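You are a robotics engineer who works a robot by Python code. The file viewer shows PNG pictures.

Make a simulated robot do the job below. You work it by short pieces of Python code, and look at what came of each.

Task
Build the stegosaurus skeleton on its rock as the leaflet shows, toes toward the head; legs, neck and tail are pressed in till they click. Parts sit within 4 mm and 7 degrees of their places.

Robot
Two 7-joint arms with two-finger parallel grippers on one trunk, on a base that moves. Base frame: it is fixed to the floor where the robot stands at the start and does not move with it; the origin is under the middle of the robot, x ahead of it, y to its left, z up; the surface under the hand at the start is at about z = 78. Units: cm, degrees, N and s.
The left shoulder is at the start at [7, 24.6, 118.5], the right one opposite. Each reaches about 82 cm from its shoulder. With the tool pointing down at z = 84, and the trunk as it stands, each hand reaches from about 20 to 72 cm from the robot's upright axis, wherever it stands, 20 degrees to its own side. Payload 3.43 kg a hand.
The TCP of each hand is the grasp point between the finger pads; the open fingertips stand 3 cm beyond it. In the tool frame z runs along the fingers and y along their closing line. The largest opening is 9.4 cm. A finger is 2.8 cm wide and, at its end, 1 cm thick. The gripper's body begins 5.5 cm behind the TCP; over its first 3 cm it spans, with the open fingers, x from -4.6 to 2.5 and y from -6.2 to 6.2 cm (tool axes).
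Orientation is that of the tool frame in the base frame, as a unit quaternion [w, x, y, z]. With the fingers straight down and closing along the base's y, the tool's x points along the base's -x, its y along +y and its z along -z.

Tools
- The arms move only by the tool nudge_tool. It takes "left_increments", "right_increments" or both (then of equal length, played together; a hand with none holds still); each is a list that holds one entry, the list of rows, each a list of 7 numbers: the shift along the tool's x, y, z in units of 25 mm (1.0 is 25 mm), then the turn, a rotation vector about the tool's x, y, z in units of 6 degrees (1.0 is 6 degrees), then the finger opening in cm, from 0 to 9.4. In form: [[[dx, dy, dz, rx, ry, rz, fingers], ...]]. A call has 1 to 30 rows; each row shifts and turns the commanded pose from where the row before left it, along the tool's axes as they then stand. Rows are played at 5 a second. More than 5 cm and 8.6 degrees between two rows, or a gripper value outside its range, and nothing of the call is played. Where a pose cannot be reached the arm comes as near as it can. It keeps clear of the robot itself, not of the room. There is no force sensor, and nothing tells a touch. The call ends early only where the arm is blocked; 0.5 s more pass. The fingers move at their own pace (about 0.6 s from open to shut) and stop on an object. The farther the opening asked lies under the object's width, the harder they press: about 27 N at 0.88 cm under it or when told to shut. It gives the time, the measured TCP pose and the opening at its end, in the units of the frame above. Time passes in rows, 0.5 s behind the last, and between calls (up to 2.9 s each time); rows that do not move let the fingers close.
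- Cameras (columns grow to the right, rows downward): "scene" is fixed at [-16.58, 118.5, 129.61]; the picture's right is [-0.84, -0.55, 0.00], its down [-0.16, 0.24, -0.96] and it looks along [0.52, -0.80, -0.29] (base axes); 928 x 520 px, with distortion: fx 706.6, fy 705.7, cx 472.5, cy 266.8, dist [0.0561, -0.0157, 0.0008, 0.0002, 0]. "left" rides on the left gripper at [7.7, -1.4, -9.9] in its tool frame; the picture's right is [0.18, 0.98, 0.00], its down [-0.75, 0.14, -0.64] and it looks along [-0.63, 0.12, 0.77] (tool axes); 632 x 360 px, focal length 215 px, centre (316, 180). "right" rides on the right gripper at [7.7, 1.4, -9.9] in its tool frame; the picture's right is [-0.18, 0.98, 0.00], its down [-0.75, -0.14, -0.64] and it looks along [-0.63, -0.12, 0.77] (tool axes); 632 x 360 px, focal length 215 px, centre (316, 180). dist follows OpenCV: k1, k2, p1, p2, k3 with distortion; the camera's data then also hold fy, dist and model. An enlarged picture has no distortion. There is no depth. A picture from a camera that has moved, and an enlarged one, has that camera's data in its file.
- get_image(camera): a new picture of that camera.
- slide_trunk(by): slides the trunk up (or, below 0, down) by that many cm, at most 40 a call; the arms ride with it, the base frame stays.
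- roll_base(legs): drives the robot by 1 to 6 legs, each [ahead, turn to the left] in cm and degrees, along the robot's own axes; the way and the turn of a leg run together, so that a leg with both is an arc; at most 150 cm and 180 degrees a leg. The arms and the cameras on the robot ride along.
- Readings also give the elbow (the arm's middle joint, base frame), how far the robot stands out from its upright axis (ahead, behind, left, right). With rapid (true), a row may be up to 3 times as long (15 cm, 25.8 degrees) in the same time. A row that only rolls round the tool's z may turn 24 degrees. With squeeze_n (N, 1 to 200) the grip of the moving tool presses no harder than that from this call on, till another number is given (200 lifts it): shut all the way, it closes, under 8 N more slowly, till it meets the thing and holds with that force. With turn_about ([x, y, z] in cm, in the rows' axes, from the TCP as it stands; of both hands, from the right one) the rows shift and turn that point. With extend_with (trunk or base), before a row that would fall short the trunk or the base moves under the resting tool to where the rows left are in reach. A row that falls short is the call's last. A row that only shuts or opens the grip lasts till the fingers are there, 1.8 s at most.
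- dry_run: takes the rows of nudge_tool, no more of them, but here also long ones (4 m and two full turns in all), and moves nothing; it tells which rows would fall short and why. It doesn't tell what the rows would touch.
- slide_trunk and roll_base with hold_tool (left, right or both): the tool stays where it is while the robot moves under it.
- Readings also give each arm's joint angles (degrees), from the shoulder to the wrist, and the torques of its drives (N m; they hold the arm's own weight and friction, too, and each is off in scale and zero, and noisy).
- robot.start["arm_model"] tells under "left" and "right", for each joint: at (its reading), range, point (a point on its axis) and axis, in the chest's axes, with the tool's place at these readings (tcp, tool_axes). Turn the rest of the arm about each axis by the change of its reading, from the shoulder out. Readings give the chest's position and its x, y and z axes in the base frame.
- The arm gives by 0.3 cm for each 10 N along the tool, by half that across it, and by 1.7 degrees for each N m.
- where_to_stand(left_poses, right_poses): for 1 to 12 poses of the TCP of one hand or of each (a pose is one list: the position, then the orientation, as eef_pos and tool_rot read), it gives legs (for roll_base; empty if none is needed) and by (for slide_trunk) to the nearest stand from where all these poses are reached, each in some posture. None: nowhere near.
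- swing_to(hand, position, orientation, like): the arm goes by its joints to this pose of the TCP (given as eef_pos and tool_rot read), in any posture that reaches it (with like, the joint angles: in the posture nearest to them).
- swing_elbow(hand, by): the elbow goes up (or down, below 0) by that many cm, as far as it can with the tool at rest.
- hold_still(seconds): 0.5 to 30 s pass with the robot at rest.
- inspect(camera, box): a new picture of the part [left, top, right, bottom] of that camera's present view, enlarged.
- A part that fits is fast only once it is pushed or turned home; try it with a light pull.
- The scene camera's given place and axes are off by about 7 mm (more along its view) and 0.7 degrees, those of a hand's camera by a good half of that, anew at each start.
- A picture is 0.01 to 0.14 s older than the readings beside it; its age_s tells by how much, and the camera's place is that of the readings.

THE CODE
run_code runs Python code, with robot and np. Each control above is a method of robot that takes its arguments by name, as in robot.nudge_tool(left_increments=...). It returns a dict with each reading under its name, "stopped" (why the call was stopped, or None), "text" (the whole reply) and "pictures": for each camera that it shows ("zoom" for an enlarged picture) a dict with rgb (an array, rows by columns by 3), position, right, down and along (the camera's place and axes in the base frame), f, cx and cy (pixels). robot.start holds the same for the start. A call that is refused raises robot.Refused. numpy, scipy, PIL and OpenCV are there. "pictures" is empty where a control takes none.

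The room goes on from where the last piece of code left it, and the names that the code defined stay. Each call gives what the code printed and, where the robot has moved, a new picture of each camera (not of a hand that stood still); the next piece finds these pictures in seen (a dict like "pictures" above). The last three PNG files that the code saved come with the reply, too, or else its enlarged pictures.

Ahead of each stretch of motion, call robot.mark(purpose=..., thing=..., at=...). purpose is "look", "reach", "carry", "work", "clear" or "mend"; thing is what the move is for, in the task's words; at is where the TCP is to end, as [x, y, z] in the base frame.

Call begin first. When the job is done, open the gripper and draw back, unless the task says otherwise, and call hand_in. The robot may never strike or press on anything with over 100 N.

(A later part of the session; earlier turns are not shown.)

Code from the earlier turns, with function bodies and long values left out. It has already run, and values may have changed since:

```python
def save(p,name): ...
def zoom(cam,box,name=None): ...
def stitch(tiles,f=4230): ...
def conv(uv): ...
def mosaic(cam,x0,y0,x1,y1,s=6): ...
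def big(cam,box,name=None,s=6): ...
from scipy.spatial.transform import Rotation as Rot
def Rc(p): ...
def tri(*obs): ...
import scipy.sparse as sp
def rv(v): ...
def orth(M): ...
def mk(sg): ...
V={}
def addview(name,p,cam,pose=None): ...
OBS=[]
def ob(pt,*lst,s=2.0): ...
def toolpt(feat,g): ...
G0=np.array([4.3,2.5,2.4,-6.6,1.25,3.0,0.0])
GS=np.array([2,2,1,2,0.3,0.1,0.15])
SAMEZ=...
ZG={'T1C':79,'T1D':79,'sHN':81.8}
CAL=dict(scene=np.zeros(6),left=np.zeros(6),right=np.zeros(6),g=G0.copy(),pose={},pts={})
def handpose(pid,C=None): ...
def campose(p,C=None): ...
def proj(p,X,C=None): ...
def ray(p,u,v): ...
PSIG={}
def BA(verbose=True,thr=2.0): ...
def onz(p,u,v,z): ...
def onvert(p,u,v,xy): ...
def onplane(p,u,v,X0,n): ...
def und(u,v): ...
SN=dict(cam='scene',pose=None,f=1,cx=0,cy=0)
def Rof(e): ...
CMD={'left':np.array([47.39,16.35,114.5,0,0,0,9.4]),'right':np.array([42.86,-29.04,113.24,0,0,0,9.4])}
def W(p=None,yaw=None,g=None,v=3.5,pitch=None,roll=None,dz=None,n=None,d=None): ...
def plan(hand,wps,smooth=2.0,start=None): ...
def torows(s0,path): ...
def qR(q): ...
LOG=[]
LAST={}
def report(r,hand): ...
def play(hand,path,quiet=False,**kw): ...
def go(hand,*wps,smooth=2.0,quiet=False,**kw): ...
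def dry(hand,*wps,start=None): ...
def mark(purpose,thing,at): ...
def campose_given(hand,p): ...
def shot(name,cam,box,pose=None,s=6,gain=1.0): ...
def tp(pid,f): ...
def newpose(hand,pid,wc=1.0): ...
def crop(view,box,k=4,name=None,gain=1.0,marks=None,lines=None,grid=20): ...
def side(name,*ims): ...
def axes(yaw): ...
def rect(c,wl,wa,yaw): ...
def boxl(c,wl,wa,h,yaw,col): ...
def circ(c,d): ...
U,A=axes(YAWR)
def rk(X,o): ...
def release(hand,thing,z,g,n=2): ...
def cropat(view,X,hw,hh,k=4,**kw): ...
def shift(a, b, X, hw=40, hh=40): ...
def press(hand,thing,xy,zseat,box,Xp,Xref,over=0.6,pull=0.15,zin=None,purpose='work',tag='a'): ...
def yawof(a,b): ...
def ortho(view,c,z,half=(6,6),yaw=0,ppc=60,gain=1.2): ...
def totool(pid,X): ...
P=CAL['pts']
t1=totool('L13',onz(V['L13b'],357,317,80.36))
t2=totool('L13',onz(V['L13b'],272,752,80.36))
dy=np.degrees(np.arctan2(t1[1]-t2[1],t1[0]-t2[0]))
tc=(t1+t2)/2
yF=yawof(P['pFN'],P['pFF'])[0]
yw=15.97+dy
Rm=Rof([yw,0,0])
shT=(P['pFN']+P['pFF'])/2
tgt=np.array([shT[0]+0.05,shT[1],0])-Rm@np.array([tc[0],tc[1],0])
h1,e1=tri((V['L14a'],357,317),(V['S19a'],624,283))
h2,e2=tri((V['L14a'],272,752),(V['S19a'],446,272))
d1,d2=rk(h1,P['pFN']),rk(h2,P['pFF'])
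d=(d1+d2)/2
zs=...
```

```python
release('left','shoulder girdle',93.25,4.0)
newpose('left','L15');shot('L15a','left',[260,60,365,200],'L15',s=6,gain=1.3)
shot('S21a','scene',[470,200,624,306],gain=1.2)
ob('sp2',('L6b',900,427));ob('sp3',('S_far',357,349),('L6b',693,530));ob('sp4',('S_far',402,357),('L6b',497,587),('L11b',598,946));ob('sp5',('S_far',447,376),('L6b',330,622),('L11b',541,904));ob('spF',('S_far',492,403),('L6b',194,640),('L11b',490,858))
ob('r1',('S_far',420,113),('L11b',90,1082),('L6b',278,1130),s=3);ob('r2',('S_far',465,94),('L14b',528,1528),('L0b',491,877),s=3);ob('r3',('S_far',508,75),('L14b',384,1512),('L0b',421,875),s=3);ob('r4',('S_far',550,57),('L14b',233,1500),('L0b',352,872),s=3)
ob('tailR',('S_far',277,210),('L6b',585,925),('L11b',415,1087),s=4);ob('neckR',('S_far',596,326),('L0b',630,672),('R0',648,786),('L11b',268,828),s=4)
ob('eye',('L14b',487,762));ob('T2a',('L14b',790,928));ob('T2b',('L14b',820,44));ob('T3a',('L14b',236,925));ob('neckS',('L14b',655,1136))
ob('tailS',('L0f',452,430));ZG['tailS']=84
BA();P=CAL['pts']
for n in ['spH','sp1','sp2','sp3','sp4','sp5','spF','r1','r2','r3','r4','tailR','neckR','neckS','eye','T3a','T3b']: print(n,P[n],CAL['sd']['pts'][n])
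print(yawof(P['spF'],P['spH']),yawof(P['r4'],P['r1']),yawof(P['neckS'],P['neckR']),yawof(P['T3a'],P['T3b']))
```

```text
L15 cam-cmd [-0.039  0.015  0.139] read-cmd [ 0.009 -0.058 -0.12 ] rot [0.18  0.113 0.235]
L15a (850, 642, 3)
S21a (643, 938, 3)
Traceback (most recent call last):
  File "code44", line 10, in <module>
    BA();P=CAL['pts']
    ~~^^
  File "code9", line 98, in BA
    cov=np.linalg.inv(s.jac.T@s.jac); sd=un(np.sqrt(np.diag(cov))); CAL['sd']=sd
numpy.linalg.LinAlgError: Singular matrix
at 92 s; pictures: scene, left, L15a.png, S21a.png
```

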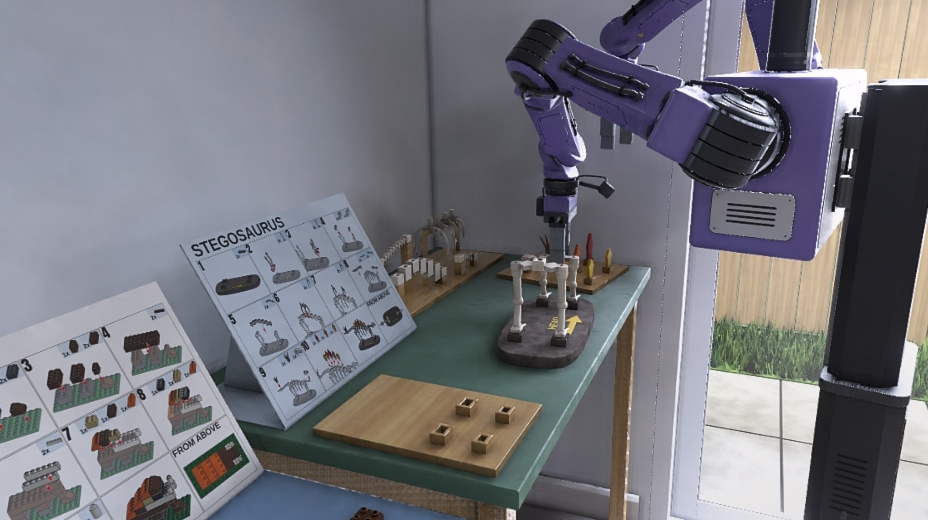

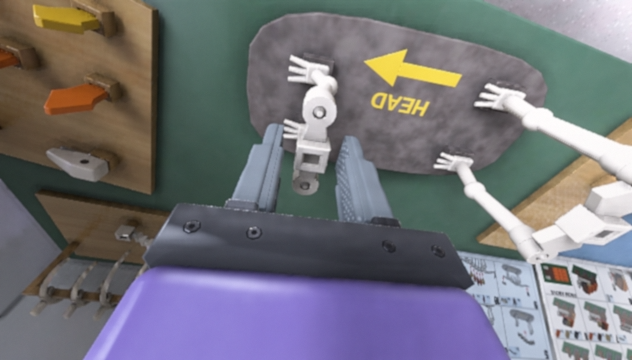

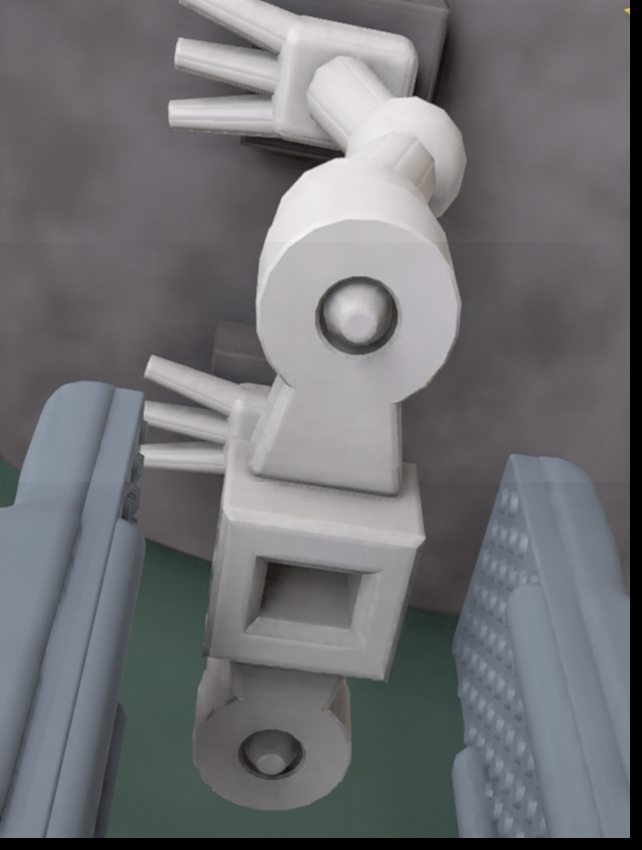

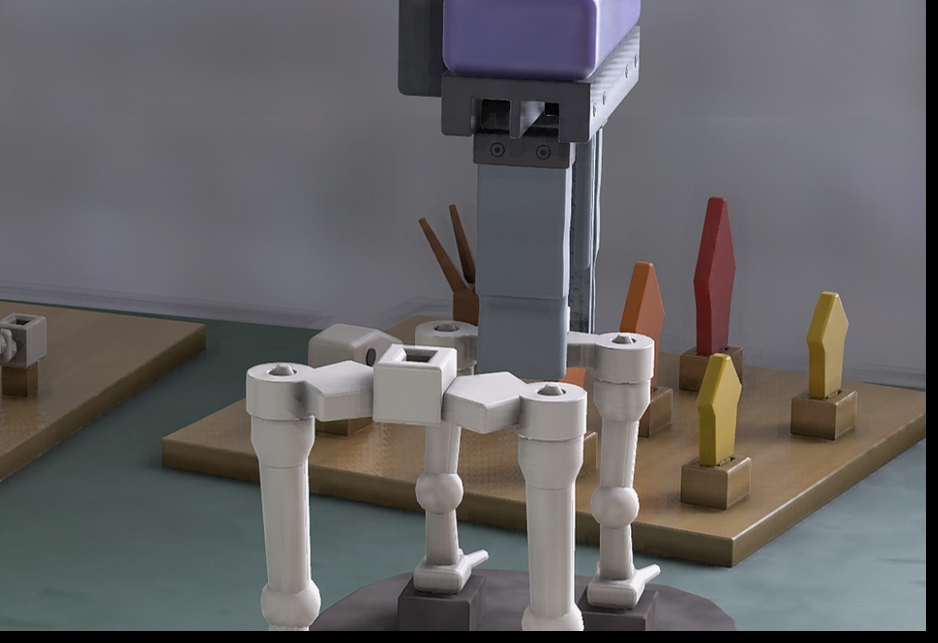

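```python
import time
def BA(verbose=True,thr=2.0):
    cnt={}
    for o in OBS: cnt[o[1]]=cnt.get(o[1],0)+1
    insz={n for g in SAMEZ for n in g}
    OB=[o for o in OBS if o[1].startswith('T:') or cnt[o[1]]>1 or o[1] in insz]
    pts=sorted({o[1] for o in OB if not o[1].startswith('T:')})
    poses=sorted({V[o[0]]['pose'] for o in OB if V[o[0]]['pose']}|{o[1].split(':')[1] for o in OB if o[1].startswith('T:')})
    for n in pts:
        if n not in CAL['pts']:
            oo=[(V[o[0]],o[2],o[3]) for o in OB if o[1]==n]
            CAL['pts'][n]=tri(*oo)[0] if len(oo)>1 else onz(*oo[0],ZG.get(n,80))
    x0=np.concatenate([CAL['scene'],CAL['left'],CAL['right'],CAL['g']]+[CAL['pose'].get(q,np.zeros(6)) for q in poses]+[CAL['pts'][n] for n in pts])
    ip={q:25+6*i for i,q in enumerate(poses)};ix={n:25+6*len(poses)+3*i for i,n in enumerate(pts)}
    def un(x):
        C=dict(scene=x[:6],left=x[6:12],right=x[12:18],g=x[18:25])
        C['pose']={q:x[k:k+6] for q,k in ip.items()};C['pts']={n:x[k:k+3] for n,k in ix.items()};return C
    grps=[[n for n in g if n in ix] for g in SAMEZ]
    def res(x):
        C=un(x);r=[];cp={};hp={}
        for v,n,u,w,s in OB:
            if n.startswith('T:'):
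                _,pid,f=n.split(':')
                if pid not in hp: hp[pid]=handpose(pid,C)
                t,Rm=hp[pid];X=t+Rm@toolpt(f,C['g'])
            else: X=C['pts'][n]
            p=V[v];key=p['pose'] or 'scene'
            if key not in cp: cp[key]=campose(p,C)
            t,Rm=cp[key];q=(X-t)@Rm
            r+=[(p['f']*q[0]/q[2]+p['cx']-u)/s,(p['f']*q[1]/q[2]+p['cy']-w)/s]
        r+=list(C['scene']/[.6,.6,1.2,.6,.6,.6])+list(C['left']/.35)+list(C['right']/.35)+list((C['g']-G0)/GS)
        for q in poses: r+=list(C['pose'][q]/PSIG.get(q,[.06,.06,.06,.12,.12,.12]))
        for grp in grps:
            z=np.array([C['pts'][n][2] for n in grp]); r+=list((z-z.mean())/0.03)
        return np.array(r)
    m=len(res(x0));Sp=np.zeros((m,len(x0)),bool);Sp[:2*len(OB),:25]=True
    for i,(v,n,u,w,s) in enumerate(OB):
        if V[v]['pose']: Sp[2*i:2*i+2,ip[V[v]['pose']]:ip[V[v]['pose']]+6]=True
        if n.startswith('T:'): k=ip[n.split(':')[1]];Sp[2*i:2*i+2,k:k+6]=True
        else: Sp[2*i:2*i+2,ix[n]:ix[n]+3]=True
    k=2*len(OB);npz=25+6*len(poses);Sp[k:k+npz,:npz]=np.eye(npz,dtype=bool);k+=npz
    for grp in grps:
        for n in grp: Sp[k:k+len(grp),ix[n]+2]=True
        k+=len(grp)
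    from scipy.optimize._numdiff import approx_derivative,group_columns
    Ss=sp.csr_matrix(Sp);gc=group_columns(Ss);x=x0.copy()
    for it in range(8):
        r=res(x);J=approx_derivative(res,x,method='2-point',sparsity=(Ss,gc),f0=r).toarray()
        w=(1+(r/1.5)**2)**-0.5;H=J.T@(J*w[:,None])+1e-6*np.eye(len(x));dx=-np.linalg.solve(H,J.T@(w*r));x+=dx
        if np.abs(dx).max()<2e-3: break
    C=un(x); CAL['pose'].update(C.pop('pose'));CAL['pts'].update(C.pop('pts'));CAL.update(C)
    r=res(x);sd=un(np.sqrt(np.diag(np.linalg.inv(H)))); CAL['sd']=sd
    if verbose:
        print('rms',np.sqrt(np.mean(r[:2*len(OB)]**2)))
        for k in ['scene','left','right','g']: print(k,CAL[k],sd[k])
    for i,o in enumerate(OB):
        if np.hypot(*r[2*i:2*i+2])>thr: print('  out',o,r[2*i:2*i+2]*o[4])
CAL['pts'].pop('hipS',None);CAL['pts'].pop('tailS',None)
ob('hipS',('S21a',416,354));ob('pFN',('L15a',355,324));ob('pFF',('L15a',270,763));ob('shS',('L15a',311,600));
for f,uv in zip(['s4','s3','s2','s1'],[(595,106),(604,96),(627,72),(635,62)]): ob('T:L15:'+f,('S21a',*uv))
t0=time.time();BA();P=CAL['pts'];print(time.time()-t0)
for n in ['spH','sp1','sp2','sp3','sp4','sp5','spF','r1','r2','r3','r4','tailR','neckR','neckS','eye','T3a','T3b','hipS']: print(n,P[n],CAL['sd']['pts'][n])
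P['shS']=onz(V['L15a'],311,600,P['hipS'][2]-3.8);print(P['shS'])
print(yawof(P['spF'],P['spH']),yawof(P['r4'],P['r1']),yawof(P['neckS'],P['neckR']),yawof(P['T3a'],P['T3b']),yawof(P['shS'],P['hipS']))
```

```text
rms 0.4323711389148464
scene [ 0.002 -0.039  0.047 -0.029 -0.308  0.577] [0.109 0.128 0.136 0.043 0.052 0.048]
left [ 0.356  0.025 -0.441 -0.005  0.541  0.401] [0.029 0.014 0.096 0.079 0.063 0.06 ]
right [ 0.095 -0.31   0.097  0.364  0.037 -0.097] [0.031 0.019 0.097 0.116 0.107 0.094]
g [ 3.935  2.158  2.428 -6.378  1.37   3.02   0.099] [0.013 0.009 0.022 0.095 0.016 0.093 0.016]
  out ('L0b', 'T3b', 1149, 596, 2.0) [-1.45   4.792]
0.43805885314941406
spH [73.118 11.035 86.532] [0.095 0.08  0.122]
sp1 [73.639  7.815 87.562] [0.095 0.081 0.122]
sp2 [74.142  4.618 87.923] [0.091 0.057 0.112]
sp3 [74.618  1.445 87.483] [0.114 0.067 0.117]
sp4 [74.94  -1.69  86.321] [0.124 0.072 0.122]
sp5 [75.238 -4.822 84.793] [0.133 0.084 0.127]
spF [75.404 -7.814 83.046] [0.147 0.1   0.138]
r1 [ 86.431 -18.463  91.016] [0.277 0.193 0.149]
r2 [ 87.037 -22.432  91.037] [0.217 0.15  0.147]
r3 [ 87.664 -26.471  90.967] [0.231 0.166 0.15 ]
r4 [ 88.168 -30.385  91.011] [0.245 0.185 0.151]
tailR [85.504 -7.701 89.348] [0.28  0.145 0.153]
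neckR [ 75.918 -15.689  83.895] [0.219 0.179 0.197]
neckS [ 76.871 -23.232  82.415] [0.123 0.098 0.128]
eye [ 62.078 -26.39   82.218] [0.095 0.091 0.128]
T3a [ 75.953 -36.587  79.132] [0.117 0.109 0.108]
T3b [68.691 13.729 79.129] [0.146 0.107 0.108]
hipS [39.001 13.397 95.544] [0.047 0.043 0.11 ]
[44.228 -5.133 91.744]
(np.float64(96.91469938718701), np.float64(18.986995275929743)) (np.float64(98.28830315422488), np.float64(12.047955137029838)) (np.float64(97.20065544312583), np.float64(7.602868962374835)) (np.float64(98.21303149586511), np.float64(50.83738036067682)) (np.float64(105.75404726461672), np.float64(19.25297117388614))
at 92 s; pictures: none, as the robot has not moved
```

```python
def quat(e):
    q=Rot.from_matrix(Rof(e)).as_quat();return [float(q[3]),float(q[0]),float(q[1]),float(q[2])]
def pose7(p,yaw,pitch=0,roll=0): return [float(x) for x in p]+quat([yaw,pitch,roll])
rp=[pose7(p,y) for p,y in [([88.2,-30.4,93],-81.8),([86.4,-18.5,96],-81.8),([85.5,-7.7,90.5],-81.8),([76,-15.7,85],-81.8),([74.5,1.4,88],-81.8),([39,13.4,100],-74),([44.2,-5.1,96],-74),([40.3,8.8,110],-74),([43,-0.4,101],-74)]]
r=robot.where_to_stand(right_poses=rp);print(r['text'])
pa=plan('right',[W([52.8,-38.9,90],yaw=-90)])
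r=robot.dry_run(right_increments=[torows(CMD['right'],pa)]);print(r.keys(),r['text'])
s1=robot.get_image(camera='scene')['pictures']['scene']
for nm,uv in dict(fb=(692,247),rb=(815,261),rt=(835,75)).items(): print(nm,onplane(SN,*und(*uv),[0,16,0],[0,1,0]))
shot('Sw','scene',[560,150,928,520],s=2.5,gain=1.2)
shot('R0w','right',[0,0,330,250],'R0',s=3,gain=1.0)
```

```text
legs: [[0.0, -33.7], [27.04, 0.0], [0.0, 63.7]]
by: 0.0
dict_keys(['stopped', 'text', 'every row is in reach', 'pictures']) every row is in reach
fb [ 12.269  16.    102.024]
rb [ -4.076  16.    102.318]
rt [ -3.417  16.    126.45 ]
Sw (929, 938, 3)
R0w (759, 999, 3)
at 92 s; pictures: scene, Sw.png, R0w.png
```

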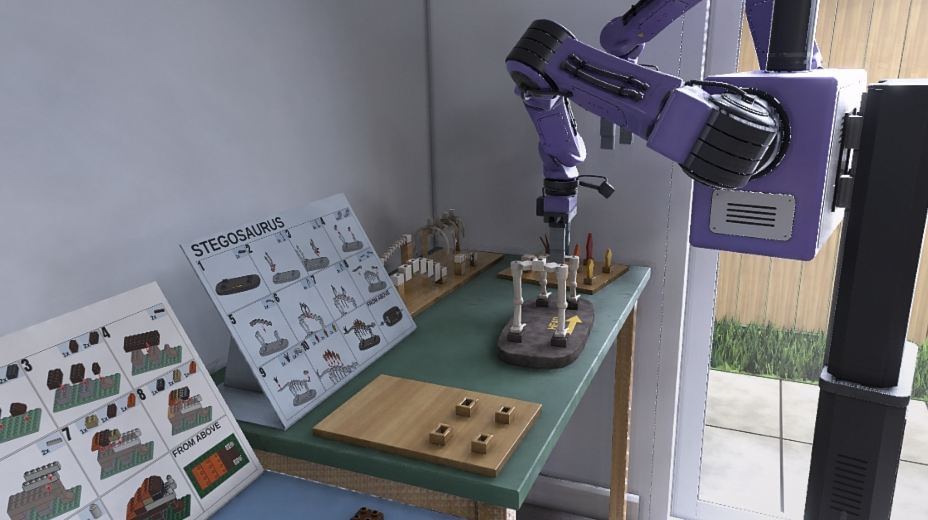

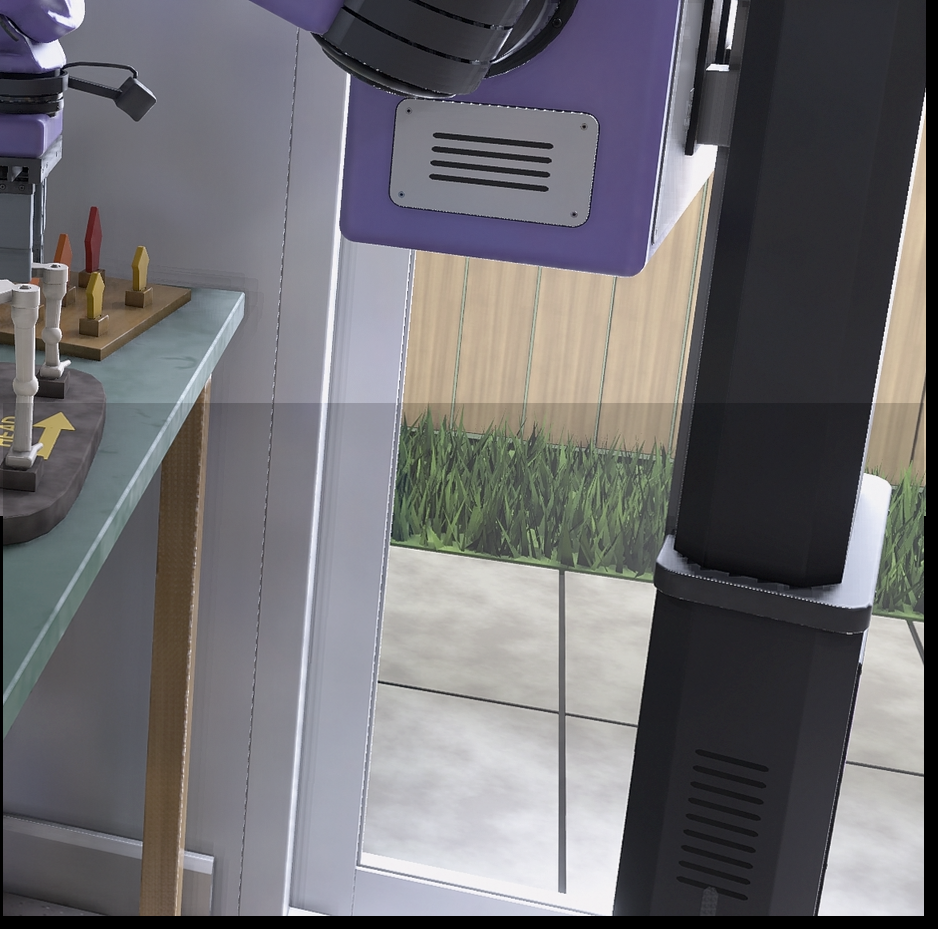

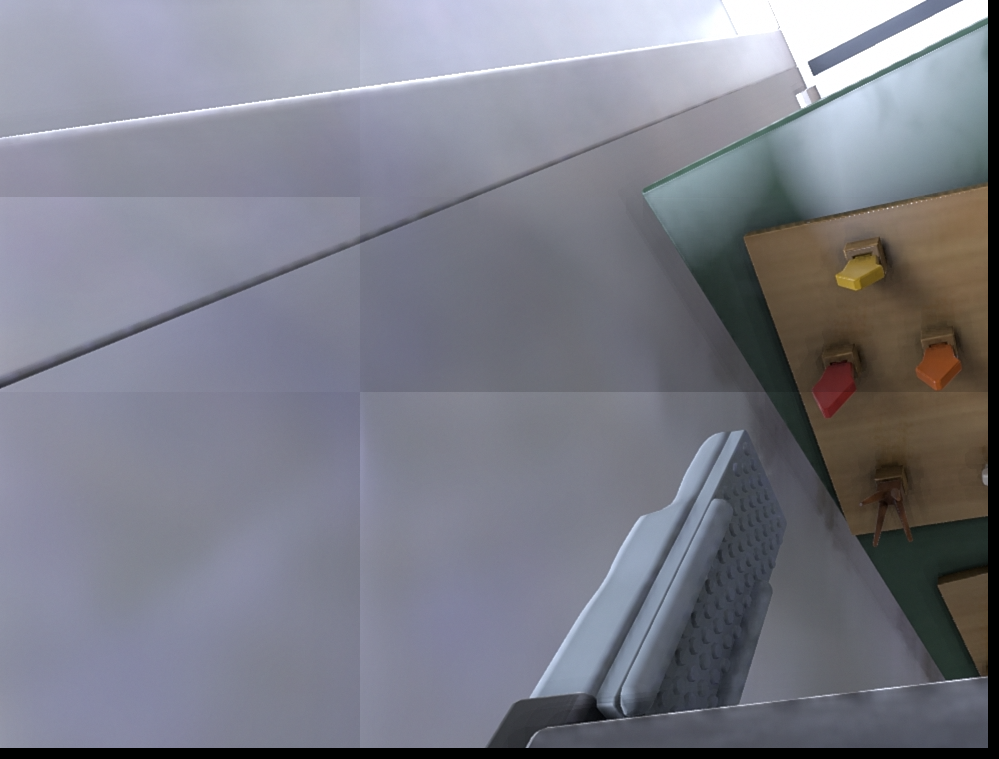

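```python
def vline(*obs):
    Aa=[];b=[]
    for p,u,v in obs:
        o,d=ray(p,u,v);n=np.array([-d[1],d[0]]);n/=np.linalg.norm(n);Aa.append(n);b.append(n@o[:2])
    x=np.linalg.lstsq(np.array(Aa),np.array(b),rcond=None)[0];return x,np.array(Aa)@x-b
print('seam',vline(('Sw',297,35),('Sw',243,900),('R0w',0,385),('R0w',400,222)))
print('frame',vline(('Sw',349,75),('Sw',288,905),('R0w',0,137),('R0w',400,83)))
print('table corner',tri((V['Sw'],244,293),(V['R0w'],643,191)),onz(V['R0w'],940,678,78))
print('room corner',vline(('S_far',437,10),('S_far',443,260),('L0b',345,915),('L0b',395,872),('L14b',50,1545),('L14b',170,1420)))
AM=robot.start['arm_model']
def fk(hand,q,full=False):
    m=AM[hand];Rm=np.eye(3);t=np.zeros(3);pts=[];axs=[]
    for i in range(7):
        p=np.array(m['point'][i]);a=np.array(m['axis'][i]);a=a/np.linalg.norm(a)
        pts.append(Rm@p+t);axs.append(Rm@a)
        Ri=rv(a*(q[i]-m['at'][i]));t=Rm@(p-Ri@p)+t;Rm=Rm@Ri
    x=Rm@np.array(m['tcp'])+t;Rt=Rm@orth(np.array(m['tool_axes']).T)
    if not full: return x,Rt
    J=np.array([np.concatenate([np.cross(a,x-p),a]) for a,p in zip(axs,pts)]).T
    return x,Rt,np.array(pts),J,np.array(axs)
rowsA=[];seen_q=[]
for h,c,r in LOG:
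    q=np.array(r[h+'_joint angles'])
    if any(np.abs(q-s).max()<4 for s in seen_q): continue
    seen_q.append(q);x,Rt,pts,J,_=fk(h,q,True);n=np.linalg.svd(J)[2][-1];n*=np.sign(n[1])
    rg=np.array(AM[h]['range']);midq=rg.mean(1);half=(rg[:,1]-rg[:,0])/2
    print(c[:4],q,'fkerr',(x+[0,0,118.5]-c[:3]).round(1),'n',n.round(2),'mid',round(n@((q-midq)/half**2)*100,3))
```

```text
seam (array([ 37.879, -53.232]), array([-0.318,  0.325, -0.057,  0.05 ]))
frame (array([ 32.965, -54.503]), array([-0.208,  0.21 ,  0.02 , -0.021]))
table corner (array([ 40.289, -48.422,  77.925]), [0.02, 0.02]) [ 90.893 -39.299  78.   ]
room corner (array([101.16 , -39.771]), array([-0.087, -0.131,  0.358,  0.008, -0.104, -0.054]))
[ 36.221  40.564  99.    -80.1  ] [ 150.4  107.7   35.1  127.5  -54.1 -128.1   -7.5] fkerr [-0.  -0.1 -0.1] n [ 0.63  0.27 -0.48 -0.    0.1  -0.48  0.25] mid 0.737
[ 36.3   40.65  93.2  -80.1 ] [ 150.8  111.3   25.9  125.8  -67.5 -119.2  -15. ] fkerr [-0.  -0.  -0.1] n [ 0.56  0.42 -0.35 -0.    0.04 -0.59  0.21] mid 0.878
[ 42.841  14.457  96.6   -74.05 ] [126.6  36.1  45.3 118.2 -52.3 -70.2  11. ] fkerr [ 0.   0.1 -0.1] n [-0.44  0.35  0.49  0.   -0.24 -0.52  0.33] mid -0.066
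[ 42.819  14.315  93.6   -74.05 ] [123.2  35.1  44.7 117.4 -56.3 -67.5  11.5] fkerr [0.1 0.1 0.5] n [-0.44  0.36  0.49  0.   -0.24 -0.53  0.31] mid -0.061
[ 34.834  49.01   93.2   -80.1  ] [ 147.   120.2   38.   117.6  -66.3 -128.   -27.2] fkerr [0.  0.1 0.1] n [ 0.57  0.37 -0.27 -0.    0.06 -0.63  0.24] mid 0.904
[ 35.149  12.178  96.4   -74.05 ] [127.1  37.7  49.  132.2 -58.1 -70.3  25.8] fkerr [ 0.1 -0.  -0. ] n [-0.5   0.34  0.46  0.   -0.16 -0.56  0.3 ] mid -0.075
[ 35.217  12.229  93.5   -74.05 ] [124.2  36.2  46.9 131.5 -63.2 -67.1  26.4] fkerr [0.  0.1 0.4] n [-0.49  0.37  0.45  0.   -0.15 -0.57  0.27] mid -0.082
[ 30.414  39.552  89.4   -80.1  ] [ 143.8  132.    29.8  135.2  -76.1 -129.9  -15.7] fkerr [-0. -0.  0.] n [ 0.42  0.49 -0.17 -0.    0.1  -0.71  0.18] mid 1.036
[ 47.159  -4.326  92.6   -74.05 ] [111.1   0.6  54.5  85.3 -42.9 -70.   15.6] fkerr [-0. -0. -0.] n [-0.39  0.27  0.46  0.   -0.47 -0.45  0.37] mid -0.069
[ 28.95  47.93  89.4  -80.1 ] [ 136.5  134.    43.7  126.8  -75.3 -125.8  -33. ] fkerr [ 0.  -0.1  0.1] n [ 0.55  0.4  -0.2  -0.    0.05 -0.68  0.18] mid 0.975
[ 41.451  -5.93   92.6   -74.05 ] [109.4   2.4  60.4  95.4 -51.  -72.   28.8] fkerr [-0.1  0.  -0.1] n [-0.45  0.26  0.43  0.   -0.38 -0.53  0.35] mid -0.03
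[ 43.83  41.69  83.42 -90.36] [110.2  74.1  39.9 102.7 -72.3 -69.2 -44.6] fkerr [0.1 0.1 0. ] n [-0.58  0.19  0.73  0.   -0.11 -0.27  0.08] mid 0.01
[ 43.83  41.69  85.42 -90.36] [113.6  76.   40.  104.7 -70.9 -73.5 -43.3] fkerr [ 0. -0.  0.] n [-0.6   0.17  0.73  0.   -0.1  -0.25  0.08] mid -0.017
[39.118 13.391 99.744 16.741] [130.4  39.2  49.7 125.4 -49.  -75.6 108.5] fkerr [ 0.1 -0.   0. ] n [-0.49  0.32  0.49  0.   -0.19 -0.51  0.34] mid 0.042
[47.93 52.   82.8  16.36] [108.8  67.4  35.1  79.3 -56.  -64.8  37.4] fkerr [-0.1  0.   0.1] n [-0.44  0.24  0.73  0.   -0.3  -0.3   0.18] mid 0.115
[44.261 -5.167 95.196 15.411] [115.7   1.   56.4  91.1 -41.2 -70.6 109.4] fkerr [ 0.1  0.  -0.1] n [-0.41  0.27  0.43  0.   -0.45 -0.46  0.4 ] mid 0.032
at 92 s; pictures: none, as the robot has not moved
```

```python
def iksim(hand,q,path,base=(0,0,0),zc=118.5,k=0.0,Wt=None,sub=2,ret=False,q0=None):
    q=np.array(q,float);rg=np.array(AM[hand]['range']);midq=rg.mean(1) if q0 is None else np.array(q0);half=(rg[:,1]-rg[:,0])/2
    Rb=rv([0,0,base[2]]);tb=np.array([base[0],base[1],zc]);out=[];Wt=np.ones(7) if Wt is None else np.array(Wt)
    prev=None
    for s in path:
        for a in np.linspace(0,1,sub+1)[1:]:
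            ss=s if prev is None else prev+(s-prev)*a
            xt=Rb.T@(ss[:3]-tb);Rt=Rb.T@Rof(ss[3:6])
            for it in range(4):
                x,Rm,pts,J,_=fk(hand,q,True);e=np.concatenate([(xt-x)/30,Rot.from_matrix(Rt@Rm.T).as_rotvec()]);J=J.copy();J[:3]/=30
                Ji=(J*Wt).T@np.linalg.inv((J*Wt)@J.T+1e-5*np.eye(6));dq=np.degrees(Ji@e)
                if it==0 and k:
                    n=np.linalg.svd(J)[2][-1];dq+=-k*n*(n@((q-midq)*(130/half)**2))
                q=np.clip(q+dq,rg[:,0],rg[:,1])
        prev=s
        x,Rm,pts,J,_=fk(hand,q,True);out.append((q.copy(),(Rb@pts.T).T+tb,np.linalg.norm(xt-x)))
    return out if ret else q
s0=np.array([47.39,16.35,114.5,0,0,0,9.4])
tests=[(AM['left']['at'],plan('left',[W([36.22,40.56,101.5],yaw=-80.1),W([36.22,40.56,99],v=1.5)],start=s0),[150.4,107.7,35.1,127.5,-54.1,-128.1,-7.5]),
 ([150.8,111.3,25.9,125.8,-67.5,-119.2,-15],plan('left',[W(dz=2,v=1.2),W(dz=3.5,v=2.5),W([42.84,16,98.7],yaw=-74),W([42.84,14.46,96.6],v=1.5)],start=np.array([36.3,40.65,93.2,-80.1,0,0,0])),[126.6,36.1,45.3,118.2,-52.3,-70.2,11]),
 ([124.1,36.9,47.5,131.8,-62.8,-68.0,26.6],plan('left',[W(dz=5.5,v=2.5),W([34,20,99.6]),W([30.4,39.55,96],yaw=-80.1),W([30.4,39.55,89.4],v=1.5)],start=np.array([35.2,12.2,94.1,-74,0,0,0])),[143.8,132,29.8,135.2,-76.1,-129.9,-15.7]),
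 ([107.5,0.8,58.3,94.1,-53.2,-69.2,28.3],plan('left',[W(dz=5.5,v=2.5),W([41,4,100.5]),W([41,21,100.5]),W([43.83,41.69,89],yaw=-90.36),W([43.83,41.69,83.42],v=1.5)],start=np.array([41.4,-6,90.3,-74,0,0,0])),[110.2,74.1,39.9,102.7,-72.3,-69.2,-44.6])]
for q,pa,qe in tests:
    print('true',qe)
    for k in [0,0.02,0.1,0.3]: print(k,iksim('left',q,pa,k=k).round(0))
```

```text
true [150.4, 107.7, 35.1, 127.5, -54.1, -128.1, -7.5]
0 [170.  28. -23. 127. -25. -44. -67.]
0.02 [ 155.  109.   32.  127.  -53. -132.   -5.]
0.1 [ 112.  100.   68.  127.  -56. -113.  -15.]
0.3 [  94.   99.   85.  127.  -56. -109.  -17.]
true [126.6, 36.1, 45.3, 118.2, -52.3, -70.2, 11]
0 [128.  35.  44. 118. -51. -69.  10.]
0.02 [119.  41.  54. 118. -55. -79.  16.]
0.1 [113.  44.  60. 118. -57. -84.  19.]
0.3 [119.  41.  54. 118. -55. -78.  16.]
true [143.8, 132, 29.8, 135.2, -76.1, -129.9, -15.7]
0 [ 145.  133.   29.  135.  -76. -132.  -15.]
0.02 [ 118.  114.   46.  135.  -78. -103.  -21.]
0.1 [ 84. 107.  75. 135. -78. -88. -24.]
0.3 [ 79. 106.  79. 135. -78. -86. -24.]
true [110.2, 74.1, 39.9, 102.7, -72.3, -69.2, -44.6]
0 [110.  74.  40. 103. -72. -69. -44.]
0.02 [108.  75.  43. 103. -73. -70. -44.]
0.1 [105.  76.  46. 103. -73. -71. -44.]
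0.3 [105.  75.  46. 103. -73. -71. -44.]
at 92 s; pictures: none, as the robot has not moved
```

```python
def dR(p): p=np.asarray(p);return -0.177*(p[...,0]-40.7)+0.984*(p[...,1]+50.9)
def dB(p): p=np.asarray(p);return -0.984*(p[...,0]-101)-0.177*(p[...,1]+39.8)
def manifold(hand,s,base,zc=118.5,q0=None,N=60,step=5):
    q0=q0 if q0 is not None else ([110,20,-45,90,45,-70,80] if hand=='right' else [110,20,45,90,-45,-70,10])
    rg=np.array(AM[hand]['range']);Rb=rv([0,0,base[2]]);tb=np.array([base[0],base[1],zc]);xt=Rb.T@(s[:3]-tb);Rt=Rb.T@Rof(s[3:6])
    def solve(q):
        for it in range(40):
            x,Rm,pts,J,_=fk(hand,q,True);e=np.concatenate([(xt-x)/30,Rot.from_matrix(Rt@Rm.T).as_rotvec()]);J[:3]/=30
            if np.abs(e).max()<1e-3: return q,J,(Rb@pts.T).T+tb
            dq=np.degrees(J.T@np.linalg.solve(J@J.T+1e-3*np.eye(6),e));q=q+dq*min(1,20/np.abs(dq).max())
        return None
    r=solve(np.array(q0,float));out=[]
    if r is None: return out
    for sg in (1,-1):
        q,J,pts=r;npv=np.linalg.svd(J)[2][-1]*sg
        for i in range(N//2):
            m=np.minimum(q-rg[:,0],rg[:,1]-q);out.append((q.copy(),pts,m))
            n=np.linalg.svd(J)[2][-1];n*=np.sign(n@npv);npv=n;rr=solve(q+step*n*2)
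            if rr is None: break
            q,J,pts=rr
    return out
hipS=P['hipS'].copy();AX=(P['shS']-hipS)*[1,1,0];AX/=np.linalg.norm(AX)
def st(p,yaw,roll=0,pitch=0): return np.array([p[0],p[1],p[2],yaw,pitch,roll,0.])
keys=dict(spine=st([74.5,1.4,88],-81.8),spineP=st([41.6,4.1,99],-74),rib4=st([88.2,-30.4,93],-81.8),rib1=st([86.4,-18.5,93],-81.8),tail=st([85.5,-7.7,90.5],-81.8),neck=st([76,-15.7,85],-81.8),
 g1=st([40.3,8.8,103],-74),g4=st([42.9,-0.5,100],-74),tailP=st([39,13.4,100.5],-74),neckP=st([44.2,-5.1,96.7],-74))
for base in [(16.5,-5,15),(18,-8,15),(16,-9,22),(20,-7,10)]:
    print(base)
    for k,s in keys.items():
        M=[m for m in manifold('right',s,base,N=24) if dR(m[1][3])>10 and m[1][3][2]>112]
        if not M: print('  ',k,'none');continue
        b=max(M,key=lambda m:np.delete(m[2],3).min());print('  ',k,b[0].round(0),'margin',b[2].min().round(0),'elbow',b[1][3].round(0),'wall',dR(b[1][3]).round(0))
```

```text
(16.5, -5, 15)
   spine [112.  -0.  28.  71. -20. -58. 148.] margin 23.0 elbow [ 56. -18. 127.] wall 29.0
   spineP [162. -12.  53. 127.  -3. -38. 164.] margin 8.0 elbow [ 37. -16. 144.] wall 35.0
   rib4 [108.  34.  28.  50. -20. -77. 116.] margin 48.0 elbow [ 57. -35. 124.] wall 13.0
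   rib1 [110.  23.  28.  57. -19. -74. 127.] margin 45.0 elbow [ 58. -30. 125.] wall 18.0
   tail [101.  11.  35.  46. -20. -76. 136.] margin 34.0 elbow [ 58. -23. 122.] wall 24.0
   neck [118.  16.  14.  86. -22. -44. 128.] margin 39.0 elbow [ 57. -27. 129.] wall 20.0
   g1 [165. -14.  58. 118.   5. -50. 166.] margin 5.0 elbow [ 35. -16. 145.] wall 36.0
   g4 [164.  -4.  49. 135.  -8. -38. 162.] margin 6.0 elbow [ 38. -20. 146.] wall 30.0
   tailP [159. -22.  60. 108.   2. -50. 172.] margin -0.0 elbow [ 36. -11. 142.] wall 40.0
   neckP [162.  -3.  41. 142. -17. -28. 158.] margin 2.0 elbow [ 39. -21. 145.] wall 30.0
(18, -8, 15)
   spine [111.  -3.  30.  69. -20. -59. 152.] margin 20.0 elbow [ 57. -20. 127.] wall 28.0
   spineP [164. -17.  56. 122.   3. -40. 163.] margin 6.0 elbow [ 37. -17. 144.] wall 34.0
   rib4 [112.  32.  25.  58. -20. -73. 119.] margin 53.0 elbow [ 58. -37. 126.] wall 10.0
   rib1 [112.  20.  27.  61. -19. -71. 130.] margin 42.0 elbow [ 59. -32. 127.] wall 16.0
   tail [102.   8.  35.  48. -20. -75. 140.] margin 31.0 elbow [ 60. -25. 122.] wall 22.0
   neck [117.  15.  18.  88. -28. -44. 137.] margin 35.0 elbow [ 58. -30. 129.] wall 18.0
   g1 [167. -20.  60. 112.  11. -52. 166.] margin 3.0 elbow [ 35. -16. 144.] wall 35.0
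   g4 [165.  -9.  53. 131.  -2. -39. 162.] margin 5.0 elbow [ 38. -21. 145.] wall 30.0
   tailP [157. -26.  62. 102.   1. -53. 177.] margin -5.0 elbow [ 38. -13. 141.] wall 38.0
   neckP [162.  -8.  46. 138. -10. -29. 159.] margin 6.0 elbow [ 40. -21. 145.] wall 29.0
(16, -9, 22)
   spine [115.  -0.  21.  73. -12. -54. 146.] margin 23.0 elbow [ 57. -18. 128.] wall 30.0
   spineP [164. -16.  50. 124.   5. -39. 162.] margin 6.0 elbow [ 37. -16. 144.] wall 35.0
   rib4 [117.  39.  19.  61. -20. -71. 118.] margin 53.0 elbow [ 59. -37. 126.] wall 10.0
   rib1 [117.  24.  16.  64. -12. -67. 126.] margin 46.0 elbow [ 59. -30. 128.] wall 17.0
   tail [107.  13.  25.  53. -12. -70. 136.] margin 36.0 elbow [ 60. -24. 124.] wall 24.0
   neck [120.  18.  10.  90. -21. -40. 130.] margin 41.0 elbow [ 58. -28. 130.] wall 20.0
   g1 [167. -18.  53. 114.  14. -51. 164.] margin 3.0 elbow [ 35. -16. 144.] wall 36.0
   g4 [163.  -5.  47. 133.  -7. -39. 167.] margin 5.0 elbow [ 40. -21. 145.] wall 30.0
   tailP [160. -26.  54. 104.  11. -51. 170.] margin -3.0 elbow [ 35. -12. 141.] wall 39.0
   neckP [161.  -4.  40. 140. -15. -29. 164.] margin 4.0 elbow [ 41. -21. 145.] wall 29.0
(20, -7, 10)
   spine [109.  -5.  37.  69. -27. -62. 156.] margin 16.0 elbow [ 58. -21. 126.] wall 26.0
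   spineP [164. -19.  61. 122.   1. -40. 165.] margin 4.0 elbow [ 38. -17. 144.] wall 34.0
   rib4 [111.  27.  28.  58. -21. -73. 119.] margin 50.0 elbow [ 58. -38. 126.] wall 10.0
   rib1 [111.  16.  30.  61. -20. -71. 131.] margin 39.0 elbow [ 59. -32. 126.] wall 16.0
   tail [100.   6.  44.  48. -27. -78. 143.] margin 29.0 elbow [ 60. -26. 121.] wall 21.0
   neck [117.  11.  21.  88. -29. -45. 137.] margin 34.0 elbow [ 58. -30. 129.] wall 18.0
   g1 [168. -21.  65. 112.  10. -52. 167.] margin 2.0 elbow [ 35. -16. 144.] wall 35.0
   g4 [165. -10.  58. 130.  -4. -39. 164.] margin 5.0 elbow [ 39. -21. 145.] wall 30.0
   tailP [159. -28.  68. 102.   0. -53. 178.] margin -6.0 elbow [ 38. -13. 141.] wall 38.0
   neckP [163. -10.  51. 138. -11. -29. 160.] margin 6.0 elbow [ 40. -21. 145.] wall 29.0
at 92 s; pictures: none, as the robot has not moved
```

```python
keys=dict(spine=st([74.5,1.4,88],98.2),spineP=st([41.6,4.1,99],106),rib4=st([88.2,-30.4,93],98.2),rib1=st([86.4,-18.5,93],98.2),tail=st([85.5,-7.7,90.5],98.2),neck=st([76,-15.7,85],98.2),
 g1=st([40.3,8.8,103],106),g1h=st([40.3,8.8,110],106),g4=st([42.9,-0.5,100],106),tailP=st([39,13.4,100.5],106),neckP=st([44.2,-5.1,96.7],106))
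for base in [(16.5,-5,15),(17.5,-5.5,15),(16,-7,20),(19,-4,10)]:
    print(base)
    for k,s in keys.items():
        M=[m for m in manifold('right',s,base,N=36,q0=[110,20,45,90,-45,-70,0]) if dR(m[1][3])>11 and m[1][3][2]>112]
        if not M: print('  ',k,'none');continue
        b=max(M,key=lambda m:np.delete(m[2],3).min());print('  ',k,b[0].round(0),'margin',b[2].min().round(0),'elbow',b[1][3].round(0),'wall',dR(b[1][3]).round(0))
# hand camera's housing, tool frame (left hand, picture S18a, plane y=-1.4)
t,Rm=handpose('L13')
for uv in [(668,137),(731,38),(594,75),(690,0)]: print(totool('L13',onplane(V['S18a'],*uv,t+Rm@[0,-1.4,0],Rm[:,1])))
```

```text
(16.5, -5, 15)
   spine [ 77.  21.  90.  71. -70. -98.  -3.] margin 44.0 elbow [ 58. -27. 112.] wall 20.0
   spineP [  88.   17.   91.  127.  -56. -111.   56.] margin 17.0 elbow [ 59. -25. 117.] wall 22.0
   rib4 [104.  39.  43.  50. -32. -82. -59.] margin 48.0 elbow [ 57. -37. 122.] wall 11.0
   rib1 [ 88.  37.  80.  57. -56. -96. -34.] margin 55.0 elbow [ 58. -35. 117.] wall 13.0
   tail [ 81.  21.  90.  46. -64. -99. -27.] margin 44.0 elbow [ 58. -27. 114.] wall 20.0
   neck [105.  37.  44.  86. -55. -64. -28.] margin 58.0 elbow [ 57. -36. 123.] wall 12.0
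   g1 [ 101.    7.   89.  118.  -48. -103.   52.] margin 26.0 elbow [ 57. -20. 124.] wall 27.0
   g1h [120.   8.  89. 115. -32. -97.  43.] margin 29.0 elbow [ 54. -21. 133.] wall 27.0
   g4 [  91.   27.   91.  135.  -54. -110.   52.] margin 9.0 elbow [ 59. -30. 119.] wall 17.0
   tailP [  91.   -3.   91.  108.  -53. -111.   56.] margin 20.0 elbow [ 56. -15. 119.] wall 32.0
   neckP [ 95.  38.  80. 142. -62. -99.  43.] margin 2.0 elbow [ 57. -36. 120.] wall 12.0
(17.5, -5.5, 15)
   spine [ 77.  21.  89.  73. -70. -98.  -1.] margin 44.0 elbow [ 59. -28. 112.] wall 19.0
   spineP [  88.   15.   91.  127.  -56. -111.   58.] margin 17.0 elbow [ 60. -24. 117.] wall 23.0
   rib4 [111.  35.  29.  56. -23. -76. -62.] margin 54.0 elbow [ 58. -36. 125.] wall 11.0
   rib1 [ 89.  38.  79.  61. -56. -96. -32.] margin 59.0 elbow [ 58. -36. 118.] wall 11.0
   tail [ 82.  22.  89.  50. -63. -98. -25.] margin 45.0 elbow [ 59. -28. 114.] wall 19.0
   neck [109.  34.  37.  88. -52. -59. -29.] margin 56.0 elbow [ 58. -35. 124.] wall 12.0
   g1 [ 101.    5.   90.  117.  -48. -103.   53.] margin 27.0 elbow [ 58. -20. 124.] wall 28.0
   g1h [120.   6.  90. 114. -32. -97.  44.] margin 29.0 elbow [ 55. -21. 133.] wall 27.0
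   g4 [  90.   25.   91.  135.  -54. -110.   54.] margin 9.0 elbow [ 60. -30. 119.] wall 18.0
   tailP [  90.   -5.   91.  108.  -53. -111.   57.] margin 18.0 elbow [ 57. -15. 119.] wall 32.0
   neckP [ 95.  36.  80. 142. -63. -99.  45.] margin 2.0 elbow [ 59. -35. 120.] wall 12.0
(16, -7, 20)
   spine [ 78.  26.  88.  74. -69. -97.  -1.] margin 49.0 elbow [ 60. -28. 113.] wall 19.0
   spineP [  88.   19.   90.  127.  -56. -110.   58.] margin 17.0 elbow [ 60. -24. 118.] wall 23.0
   rib4 [115.  37.  19.  57. -17. -73. -65.] margin 55.0 elbow [ 58. -36. 126.] wall 12.0
   rib1 [ 94.  42.  70.  62. -52. -91. -33.] margin 60.0 elbow [ 59. -36. 119.] wall 11.0
   tail [ 82.  28.  88.  52. -62. -97. -24.] margin 50.0 elbow [ 60. -29. 115.] wall 18.0
   neck [110.  39.  35.  89. -53. -59. -28.] margin 55.0 elbow [ 58. -36. 125.] wall 12.0
   g1 [ 102.    9.   89.  117.  -48. -103.   53.] margin 27.0 elbow [ 58. -19. 124.] wall 28.0
   g1h [ 114.   10.   91.  114.  -34. -103.   50.] margin 30.0 elbow [ 56. -21. 131.] wall 27.0
   g4 [  92.   29.   90.  135.  -54. -109.   55.] margin 9.0 elbow [ 60. -29. 119.] wall 18.0
   tailP [  91.   -0.   91.  107.  -53. -110.   57.] margin 23.0 elbow [ 57. -15. 119.] wall 33.0
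   neckP [ 96.  40.  79. 142. -63. -98.  46.] margin 2.0 elbow [ 59. -35. 121.] wall 13.0
(19, -4, 10)
   spine [ 81.  17.  84.  72. -67. -94.  -3.] margin 40.0 elbow [ 59. -28. 114.] wall 20.0
   spineP [  87.   11.   91.  127.  -56. -113.   57.] margin 17.0 elbow [ 59. -25. 117.] wall 23.0
   rib4 [106.  33.  38.  53. -28. -79. -60.] margin 51.0 elbow [ 57. -37. 123.] wall 11.0
   rib1 [  84.   33.   89.   59.  -61. -101.  -31.] margin 56.0 elbow [ 58. -36. 116.] wall 12.0
   tail [ 81.  17.  90.  49. -65. -99. -26.] margin 40.0 elbow [ 59. -28. 114.] wall 20.0
   neck [104.  33.  45.  87. -56. -64. -27.] margin 56.0 elbow [ 57. -37. 123.] wall 11.0
   g1 [ 101.    1.   91.  118.  -48. -104.   53.] margin 24.0 elbow [ 58. -20. 124.] wall 28.0
   g1h [125.   3.  89. 115. -30. -92.  39.] margin 26.0 elbow [ 53. -22. 135.] wall 27.0
   g4 [  90.   21.   91.  135.  -53. -111.   54.] margin 9.0 elbow [ 59. -30. 118.] wall 17.0
   tailP [  96.   -8.   89.  109.  -52. -105.   54.] margin 15.0 elbow [ 57. -15. 121.] wall 32.0
   neckP [  88.   33.   85.  142.  -62. -107.   47.] margin 2.0 elbow [ 58. -36. 117.] wall 12.0
[ 8.562 -1.4   -9.291]
[ 10.187  -1.4   -11.882]
[  6.797  -1.4   -10.63 ]
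[  9.225  -1.4   -12.704]
at 92 s; pictures: none, as the robot has not moved
```

```python
BB=(16.5,-5,15)
qL=LAST['left']['left_joint angles'];qR0=LAST['left']['right_joint angles']
wl=[W(dz=5,v=2.5),W([42,10,106]),W([38,32,120])]
o=iksim('left',qL,plan('left',wl),ret=True);print('left park',o[-1][0].round(0),o[-1][1][3].round(0))
SF=dict(cam='scene',pose=None,f=706.6,cx=472.5,cy=266.8)
def b2w(p,b): return rv([0,0,b[2]])@np.array(p,float)+[b[0],b[1],0]
print('px elbow,wrist,tip',[proj(SF,b2w(x,BB)).round(0) for x in (o[-1][1][3],o[-1][1][5],[38,32,117])])
pre=st([48,-3,106],83.2)
M=manifold('right',pre,(0,0,0),N=24,q0=[110,20,45,90,-45,-70,0])
seq=[('spine',[W([74.5,1.4,96]),W([74.5,1.4,88])]),('spineP',[W(dz=6),W([55,3,104],yaw=106),W([41.6,4.1,103]),W(dz=-4)]),
 ('r1',[W(dz=6),W([86.4,-18.5,100],yaw=98.2),W(dz=-7)]),('g2',[W(dz=12),W([41.2,5.7,112],yaw=106),W(dz=-9)]),
 ('r3',[W(dz=6),W([87.7,-26.5,100],yaw=98.2),W(dz=-7)]),('g4',[W(dz=12),W([42.9,-0.5,110],yaw=106),W(dz=-10)]),
 ('r4',[W(dz=6),W([88.2,-30.4,100],yaw=98.2),W(dz=-7)]),('g1',[W(dz=12),W([40.3,8.8,112],yaw=106),W(dz=-9)]),
 ('tail',[W(dz=6),W([85.5,-7.7,98],yaw=98.2),W(dz=-7.5)]),('tailP',[W(dz=15),W([39,13.4,108],yaw=106),W(dz=-7.5)]),
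 ('neck',[W(dz=8),W([76,-15.7,95],yaw=98.2),W(dz=-10)]),('neckP',[W(dz=8),W([44.2,-5.1,102],yaw=106),W(dz=-5.3)])]
def runseq(hand,q,s,seq,base,zc=118.5):
    rg=np.array(AM[hand]['range'])
    for nm,w in seq:
        pa=plan(hand,w,start=s);o=iksim(hand,q,pa,base=base,zc=zc,ret=True,sub=1);q=o[-1][0];s=pa[-1]
        Q=np.array([x[0] for x in o]);E=np.array([x[1][3] for x in o]);mg=np.minimum(Q-rg[:,0],rg[:,1]-Q).min(0)
        print('  ',nm,q.round(0),'minmargin',mg.round(0),'elbow',E[-1].round(0),'wall',dR(E).min().round(1),'zmin',E[:,2].min().round(0),'err',round(max(x[2] for x in o),2))
    return q,s
for q,pts,m in M:
    if 100<q[0]<135 and m.min()>10: print(q.round(0),pts[3].round(0))
q=min(M,key=lambda m:abs(m[0][0]-118)+100*(m[2].min()<10))[0];print('use',q.round(0))
s=st(b2w(pre[:3],BB),98.2)
runseq('right',q,s,seq,BB)
QPRE=q
for a in np.linspace(0,1,9):
    qq=np.array(qR0)+(q-np.array(qR0))*a;x,Rm,pts,J,_=fk('right',qq,True);print((x+[0,0,118.5]).round(0),(pts[3]+[0,0,118.5]).round(0),Rm[:,2].round(2))
```

```text
left park [ 169.   68.   39.  117.  -12. -128.  101.] [ 12.  51. 130.]
px elbow,wrist,tip [array([600.,  47.]), array([428., -16.]), array([432., 147.])]
[127.  16.  57.  95. -30. -83.   2.] [ 31. -30. 135.]
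[123.  18.  62.  95. -33. -88.   7.] [ 31. -31. 133.]
[119.  20.  68.  95. -36. -93.  11.] [ 32. -32. 131.]
[114.  22.  73.  95. -39. -98.  14.] [ 33. -33. 129.]
[ 109.   23.   79.   95.  -41. -103.   18.] [ 33. -33. 127.]
[ 104.   24.   84.   95.  -43. -108.   22.] [ 34. -34. 125.]
[127.  16.  57.  95. -30. -83.   2.] [ 31. -30. 135.]
[131.  13.  52.  95. -26. -79.  -2.] [ 30. -29. 136.]
use [119.  20.  68.  95. -36. -93.  11.]
   spine [ 94.  17.  63.  71. -54. -79. -11.] minmargin [ 52.  40.  80.  50. 110.  72. 161.] elbow [ 59. -26. 119.] wall 19.9 zmin 119.0 err 0.0
   spineP [122.  11.  70. 127. -50. -72.  35.] minmargin [ 45.  34.  75.  17. 111.  78. 137.] elbow [ 54. -23. 133.] wall 18.2 zmin 120.0 err 0.0
   r1 [ 96.  35.  65.  57. -47. -89. -38.] minmargin [ 43.  34.  73.  17. 116.  67. 134.] elbow [ 58. -34. 120.] wall 8.9 zmin 120.0 err 0.0
   g2 [129.   9.  73. 124. -40. -74.  31.] minmargin [ 35.  32.  68.  20. 117.  60. 134.] elbow [ 52. -23. 136.] wall 9.3 zmin 120.0 err 0.0
   r3 [ 97.  41.  63.  53. -45. -89. -48.] minmargin [ 37.  33.  70.  19. 119.  67. 124.] elbow [ 57. -37. 120.] wall 6.0 zmin 120.0 err 0.0
   g4 [128.  20.  66. 135. -49. -70.  30.] minmargin [ 34.  43.  73.   9. 115.  60. 125.] elbow [ 54. -28. 135.] wall 5.0 zmin 120.0 err 0.0
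   r4 [ 97.  42.  59.  50. -43. -88. -54.] minmargin [ 37.  44.  77.   9. 117.  68. 118.] elbow [ 56. -38. 120.] wall 3.8 zmin 120.0 err 0.0
   g1 [133.   1.  71. 118. -35. -70.  27.] minmargin [ 31.  24.  70.  23. 121.  60. 119.] elbow [ 50. -19. 138.] wall 5.4 zmin 120.0 err 0.0
   tail [ 94.  17.  59.  46. -41. -85. -35.] minmargin [ 34.  25.  72.  26. 123.  73. 137.] elbow [ 59. -26. 119.] wall 16.6 zmin 119.0 err 0.0
   tailP [130.  -9.  71. 108. -36. -68.  28.] minmargin [ 36.  14.  71.  36. 123.  63. 138.] elbow [ 49. -14. 136.] wall 17.5 zmin 119.0 err 0.0
   neck [101.  40.  50.  86. -59. -68. -26.] minmargin [ 36.  15.  71.  27. 105.  84. 144.] elbow [ 57. -37. 121.] wall 9.1 zmin 121.0 err 0.0
   neckP [128.  27.  56. 142. -59. -66.  28.] minmargin [ 37.  50.  87.   2. 105.  86. 144.] elbow [ 54. -32. 134.] wall 7.7 zmin 122.0 err 0.0
[ 43. -29. 113.] [ 15. -16. 145.] [ 0.  0. -1.]
[ 42. -25. 108.] [ 18. -18. 145.] [-0.2  -0.05 -0.98]
[ 41. -22. 105.] [ 21. -20. 144.] [-0.33 -0.12 -0.93]
[ 40. -18. 102.] [ 24. -22. 142.] [-0.39 -0.19 -0.9 ]
[ 40. -14. 101.] [ 26. -24. 140.] [-0.37 -0.23 -0.9 ]
[ 41. -10. 101.] [ 28. -26. 138.] [-0.32 -0.24 -0.92]
[ 42.  -7. 102.] [ 30. -28. 136.] [-0.23 -0.19 -0.95]
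[ 45.  -4. 103.] [ 31. -30. 134.] [-0.12 -0.1  -0.99]
[ 48.  -3. 106.] [ 32. -32. 131.] [ 0.  0. -1.]
at 92 s; pictures: none, as the robot has not moved
```

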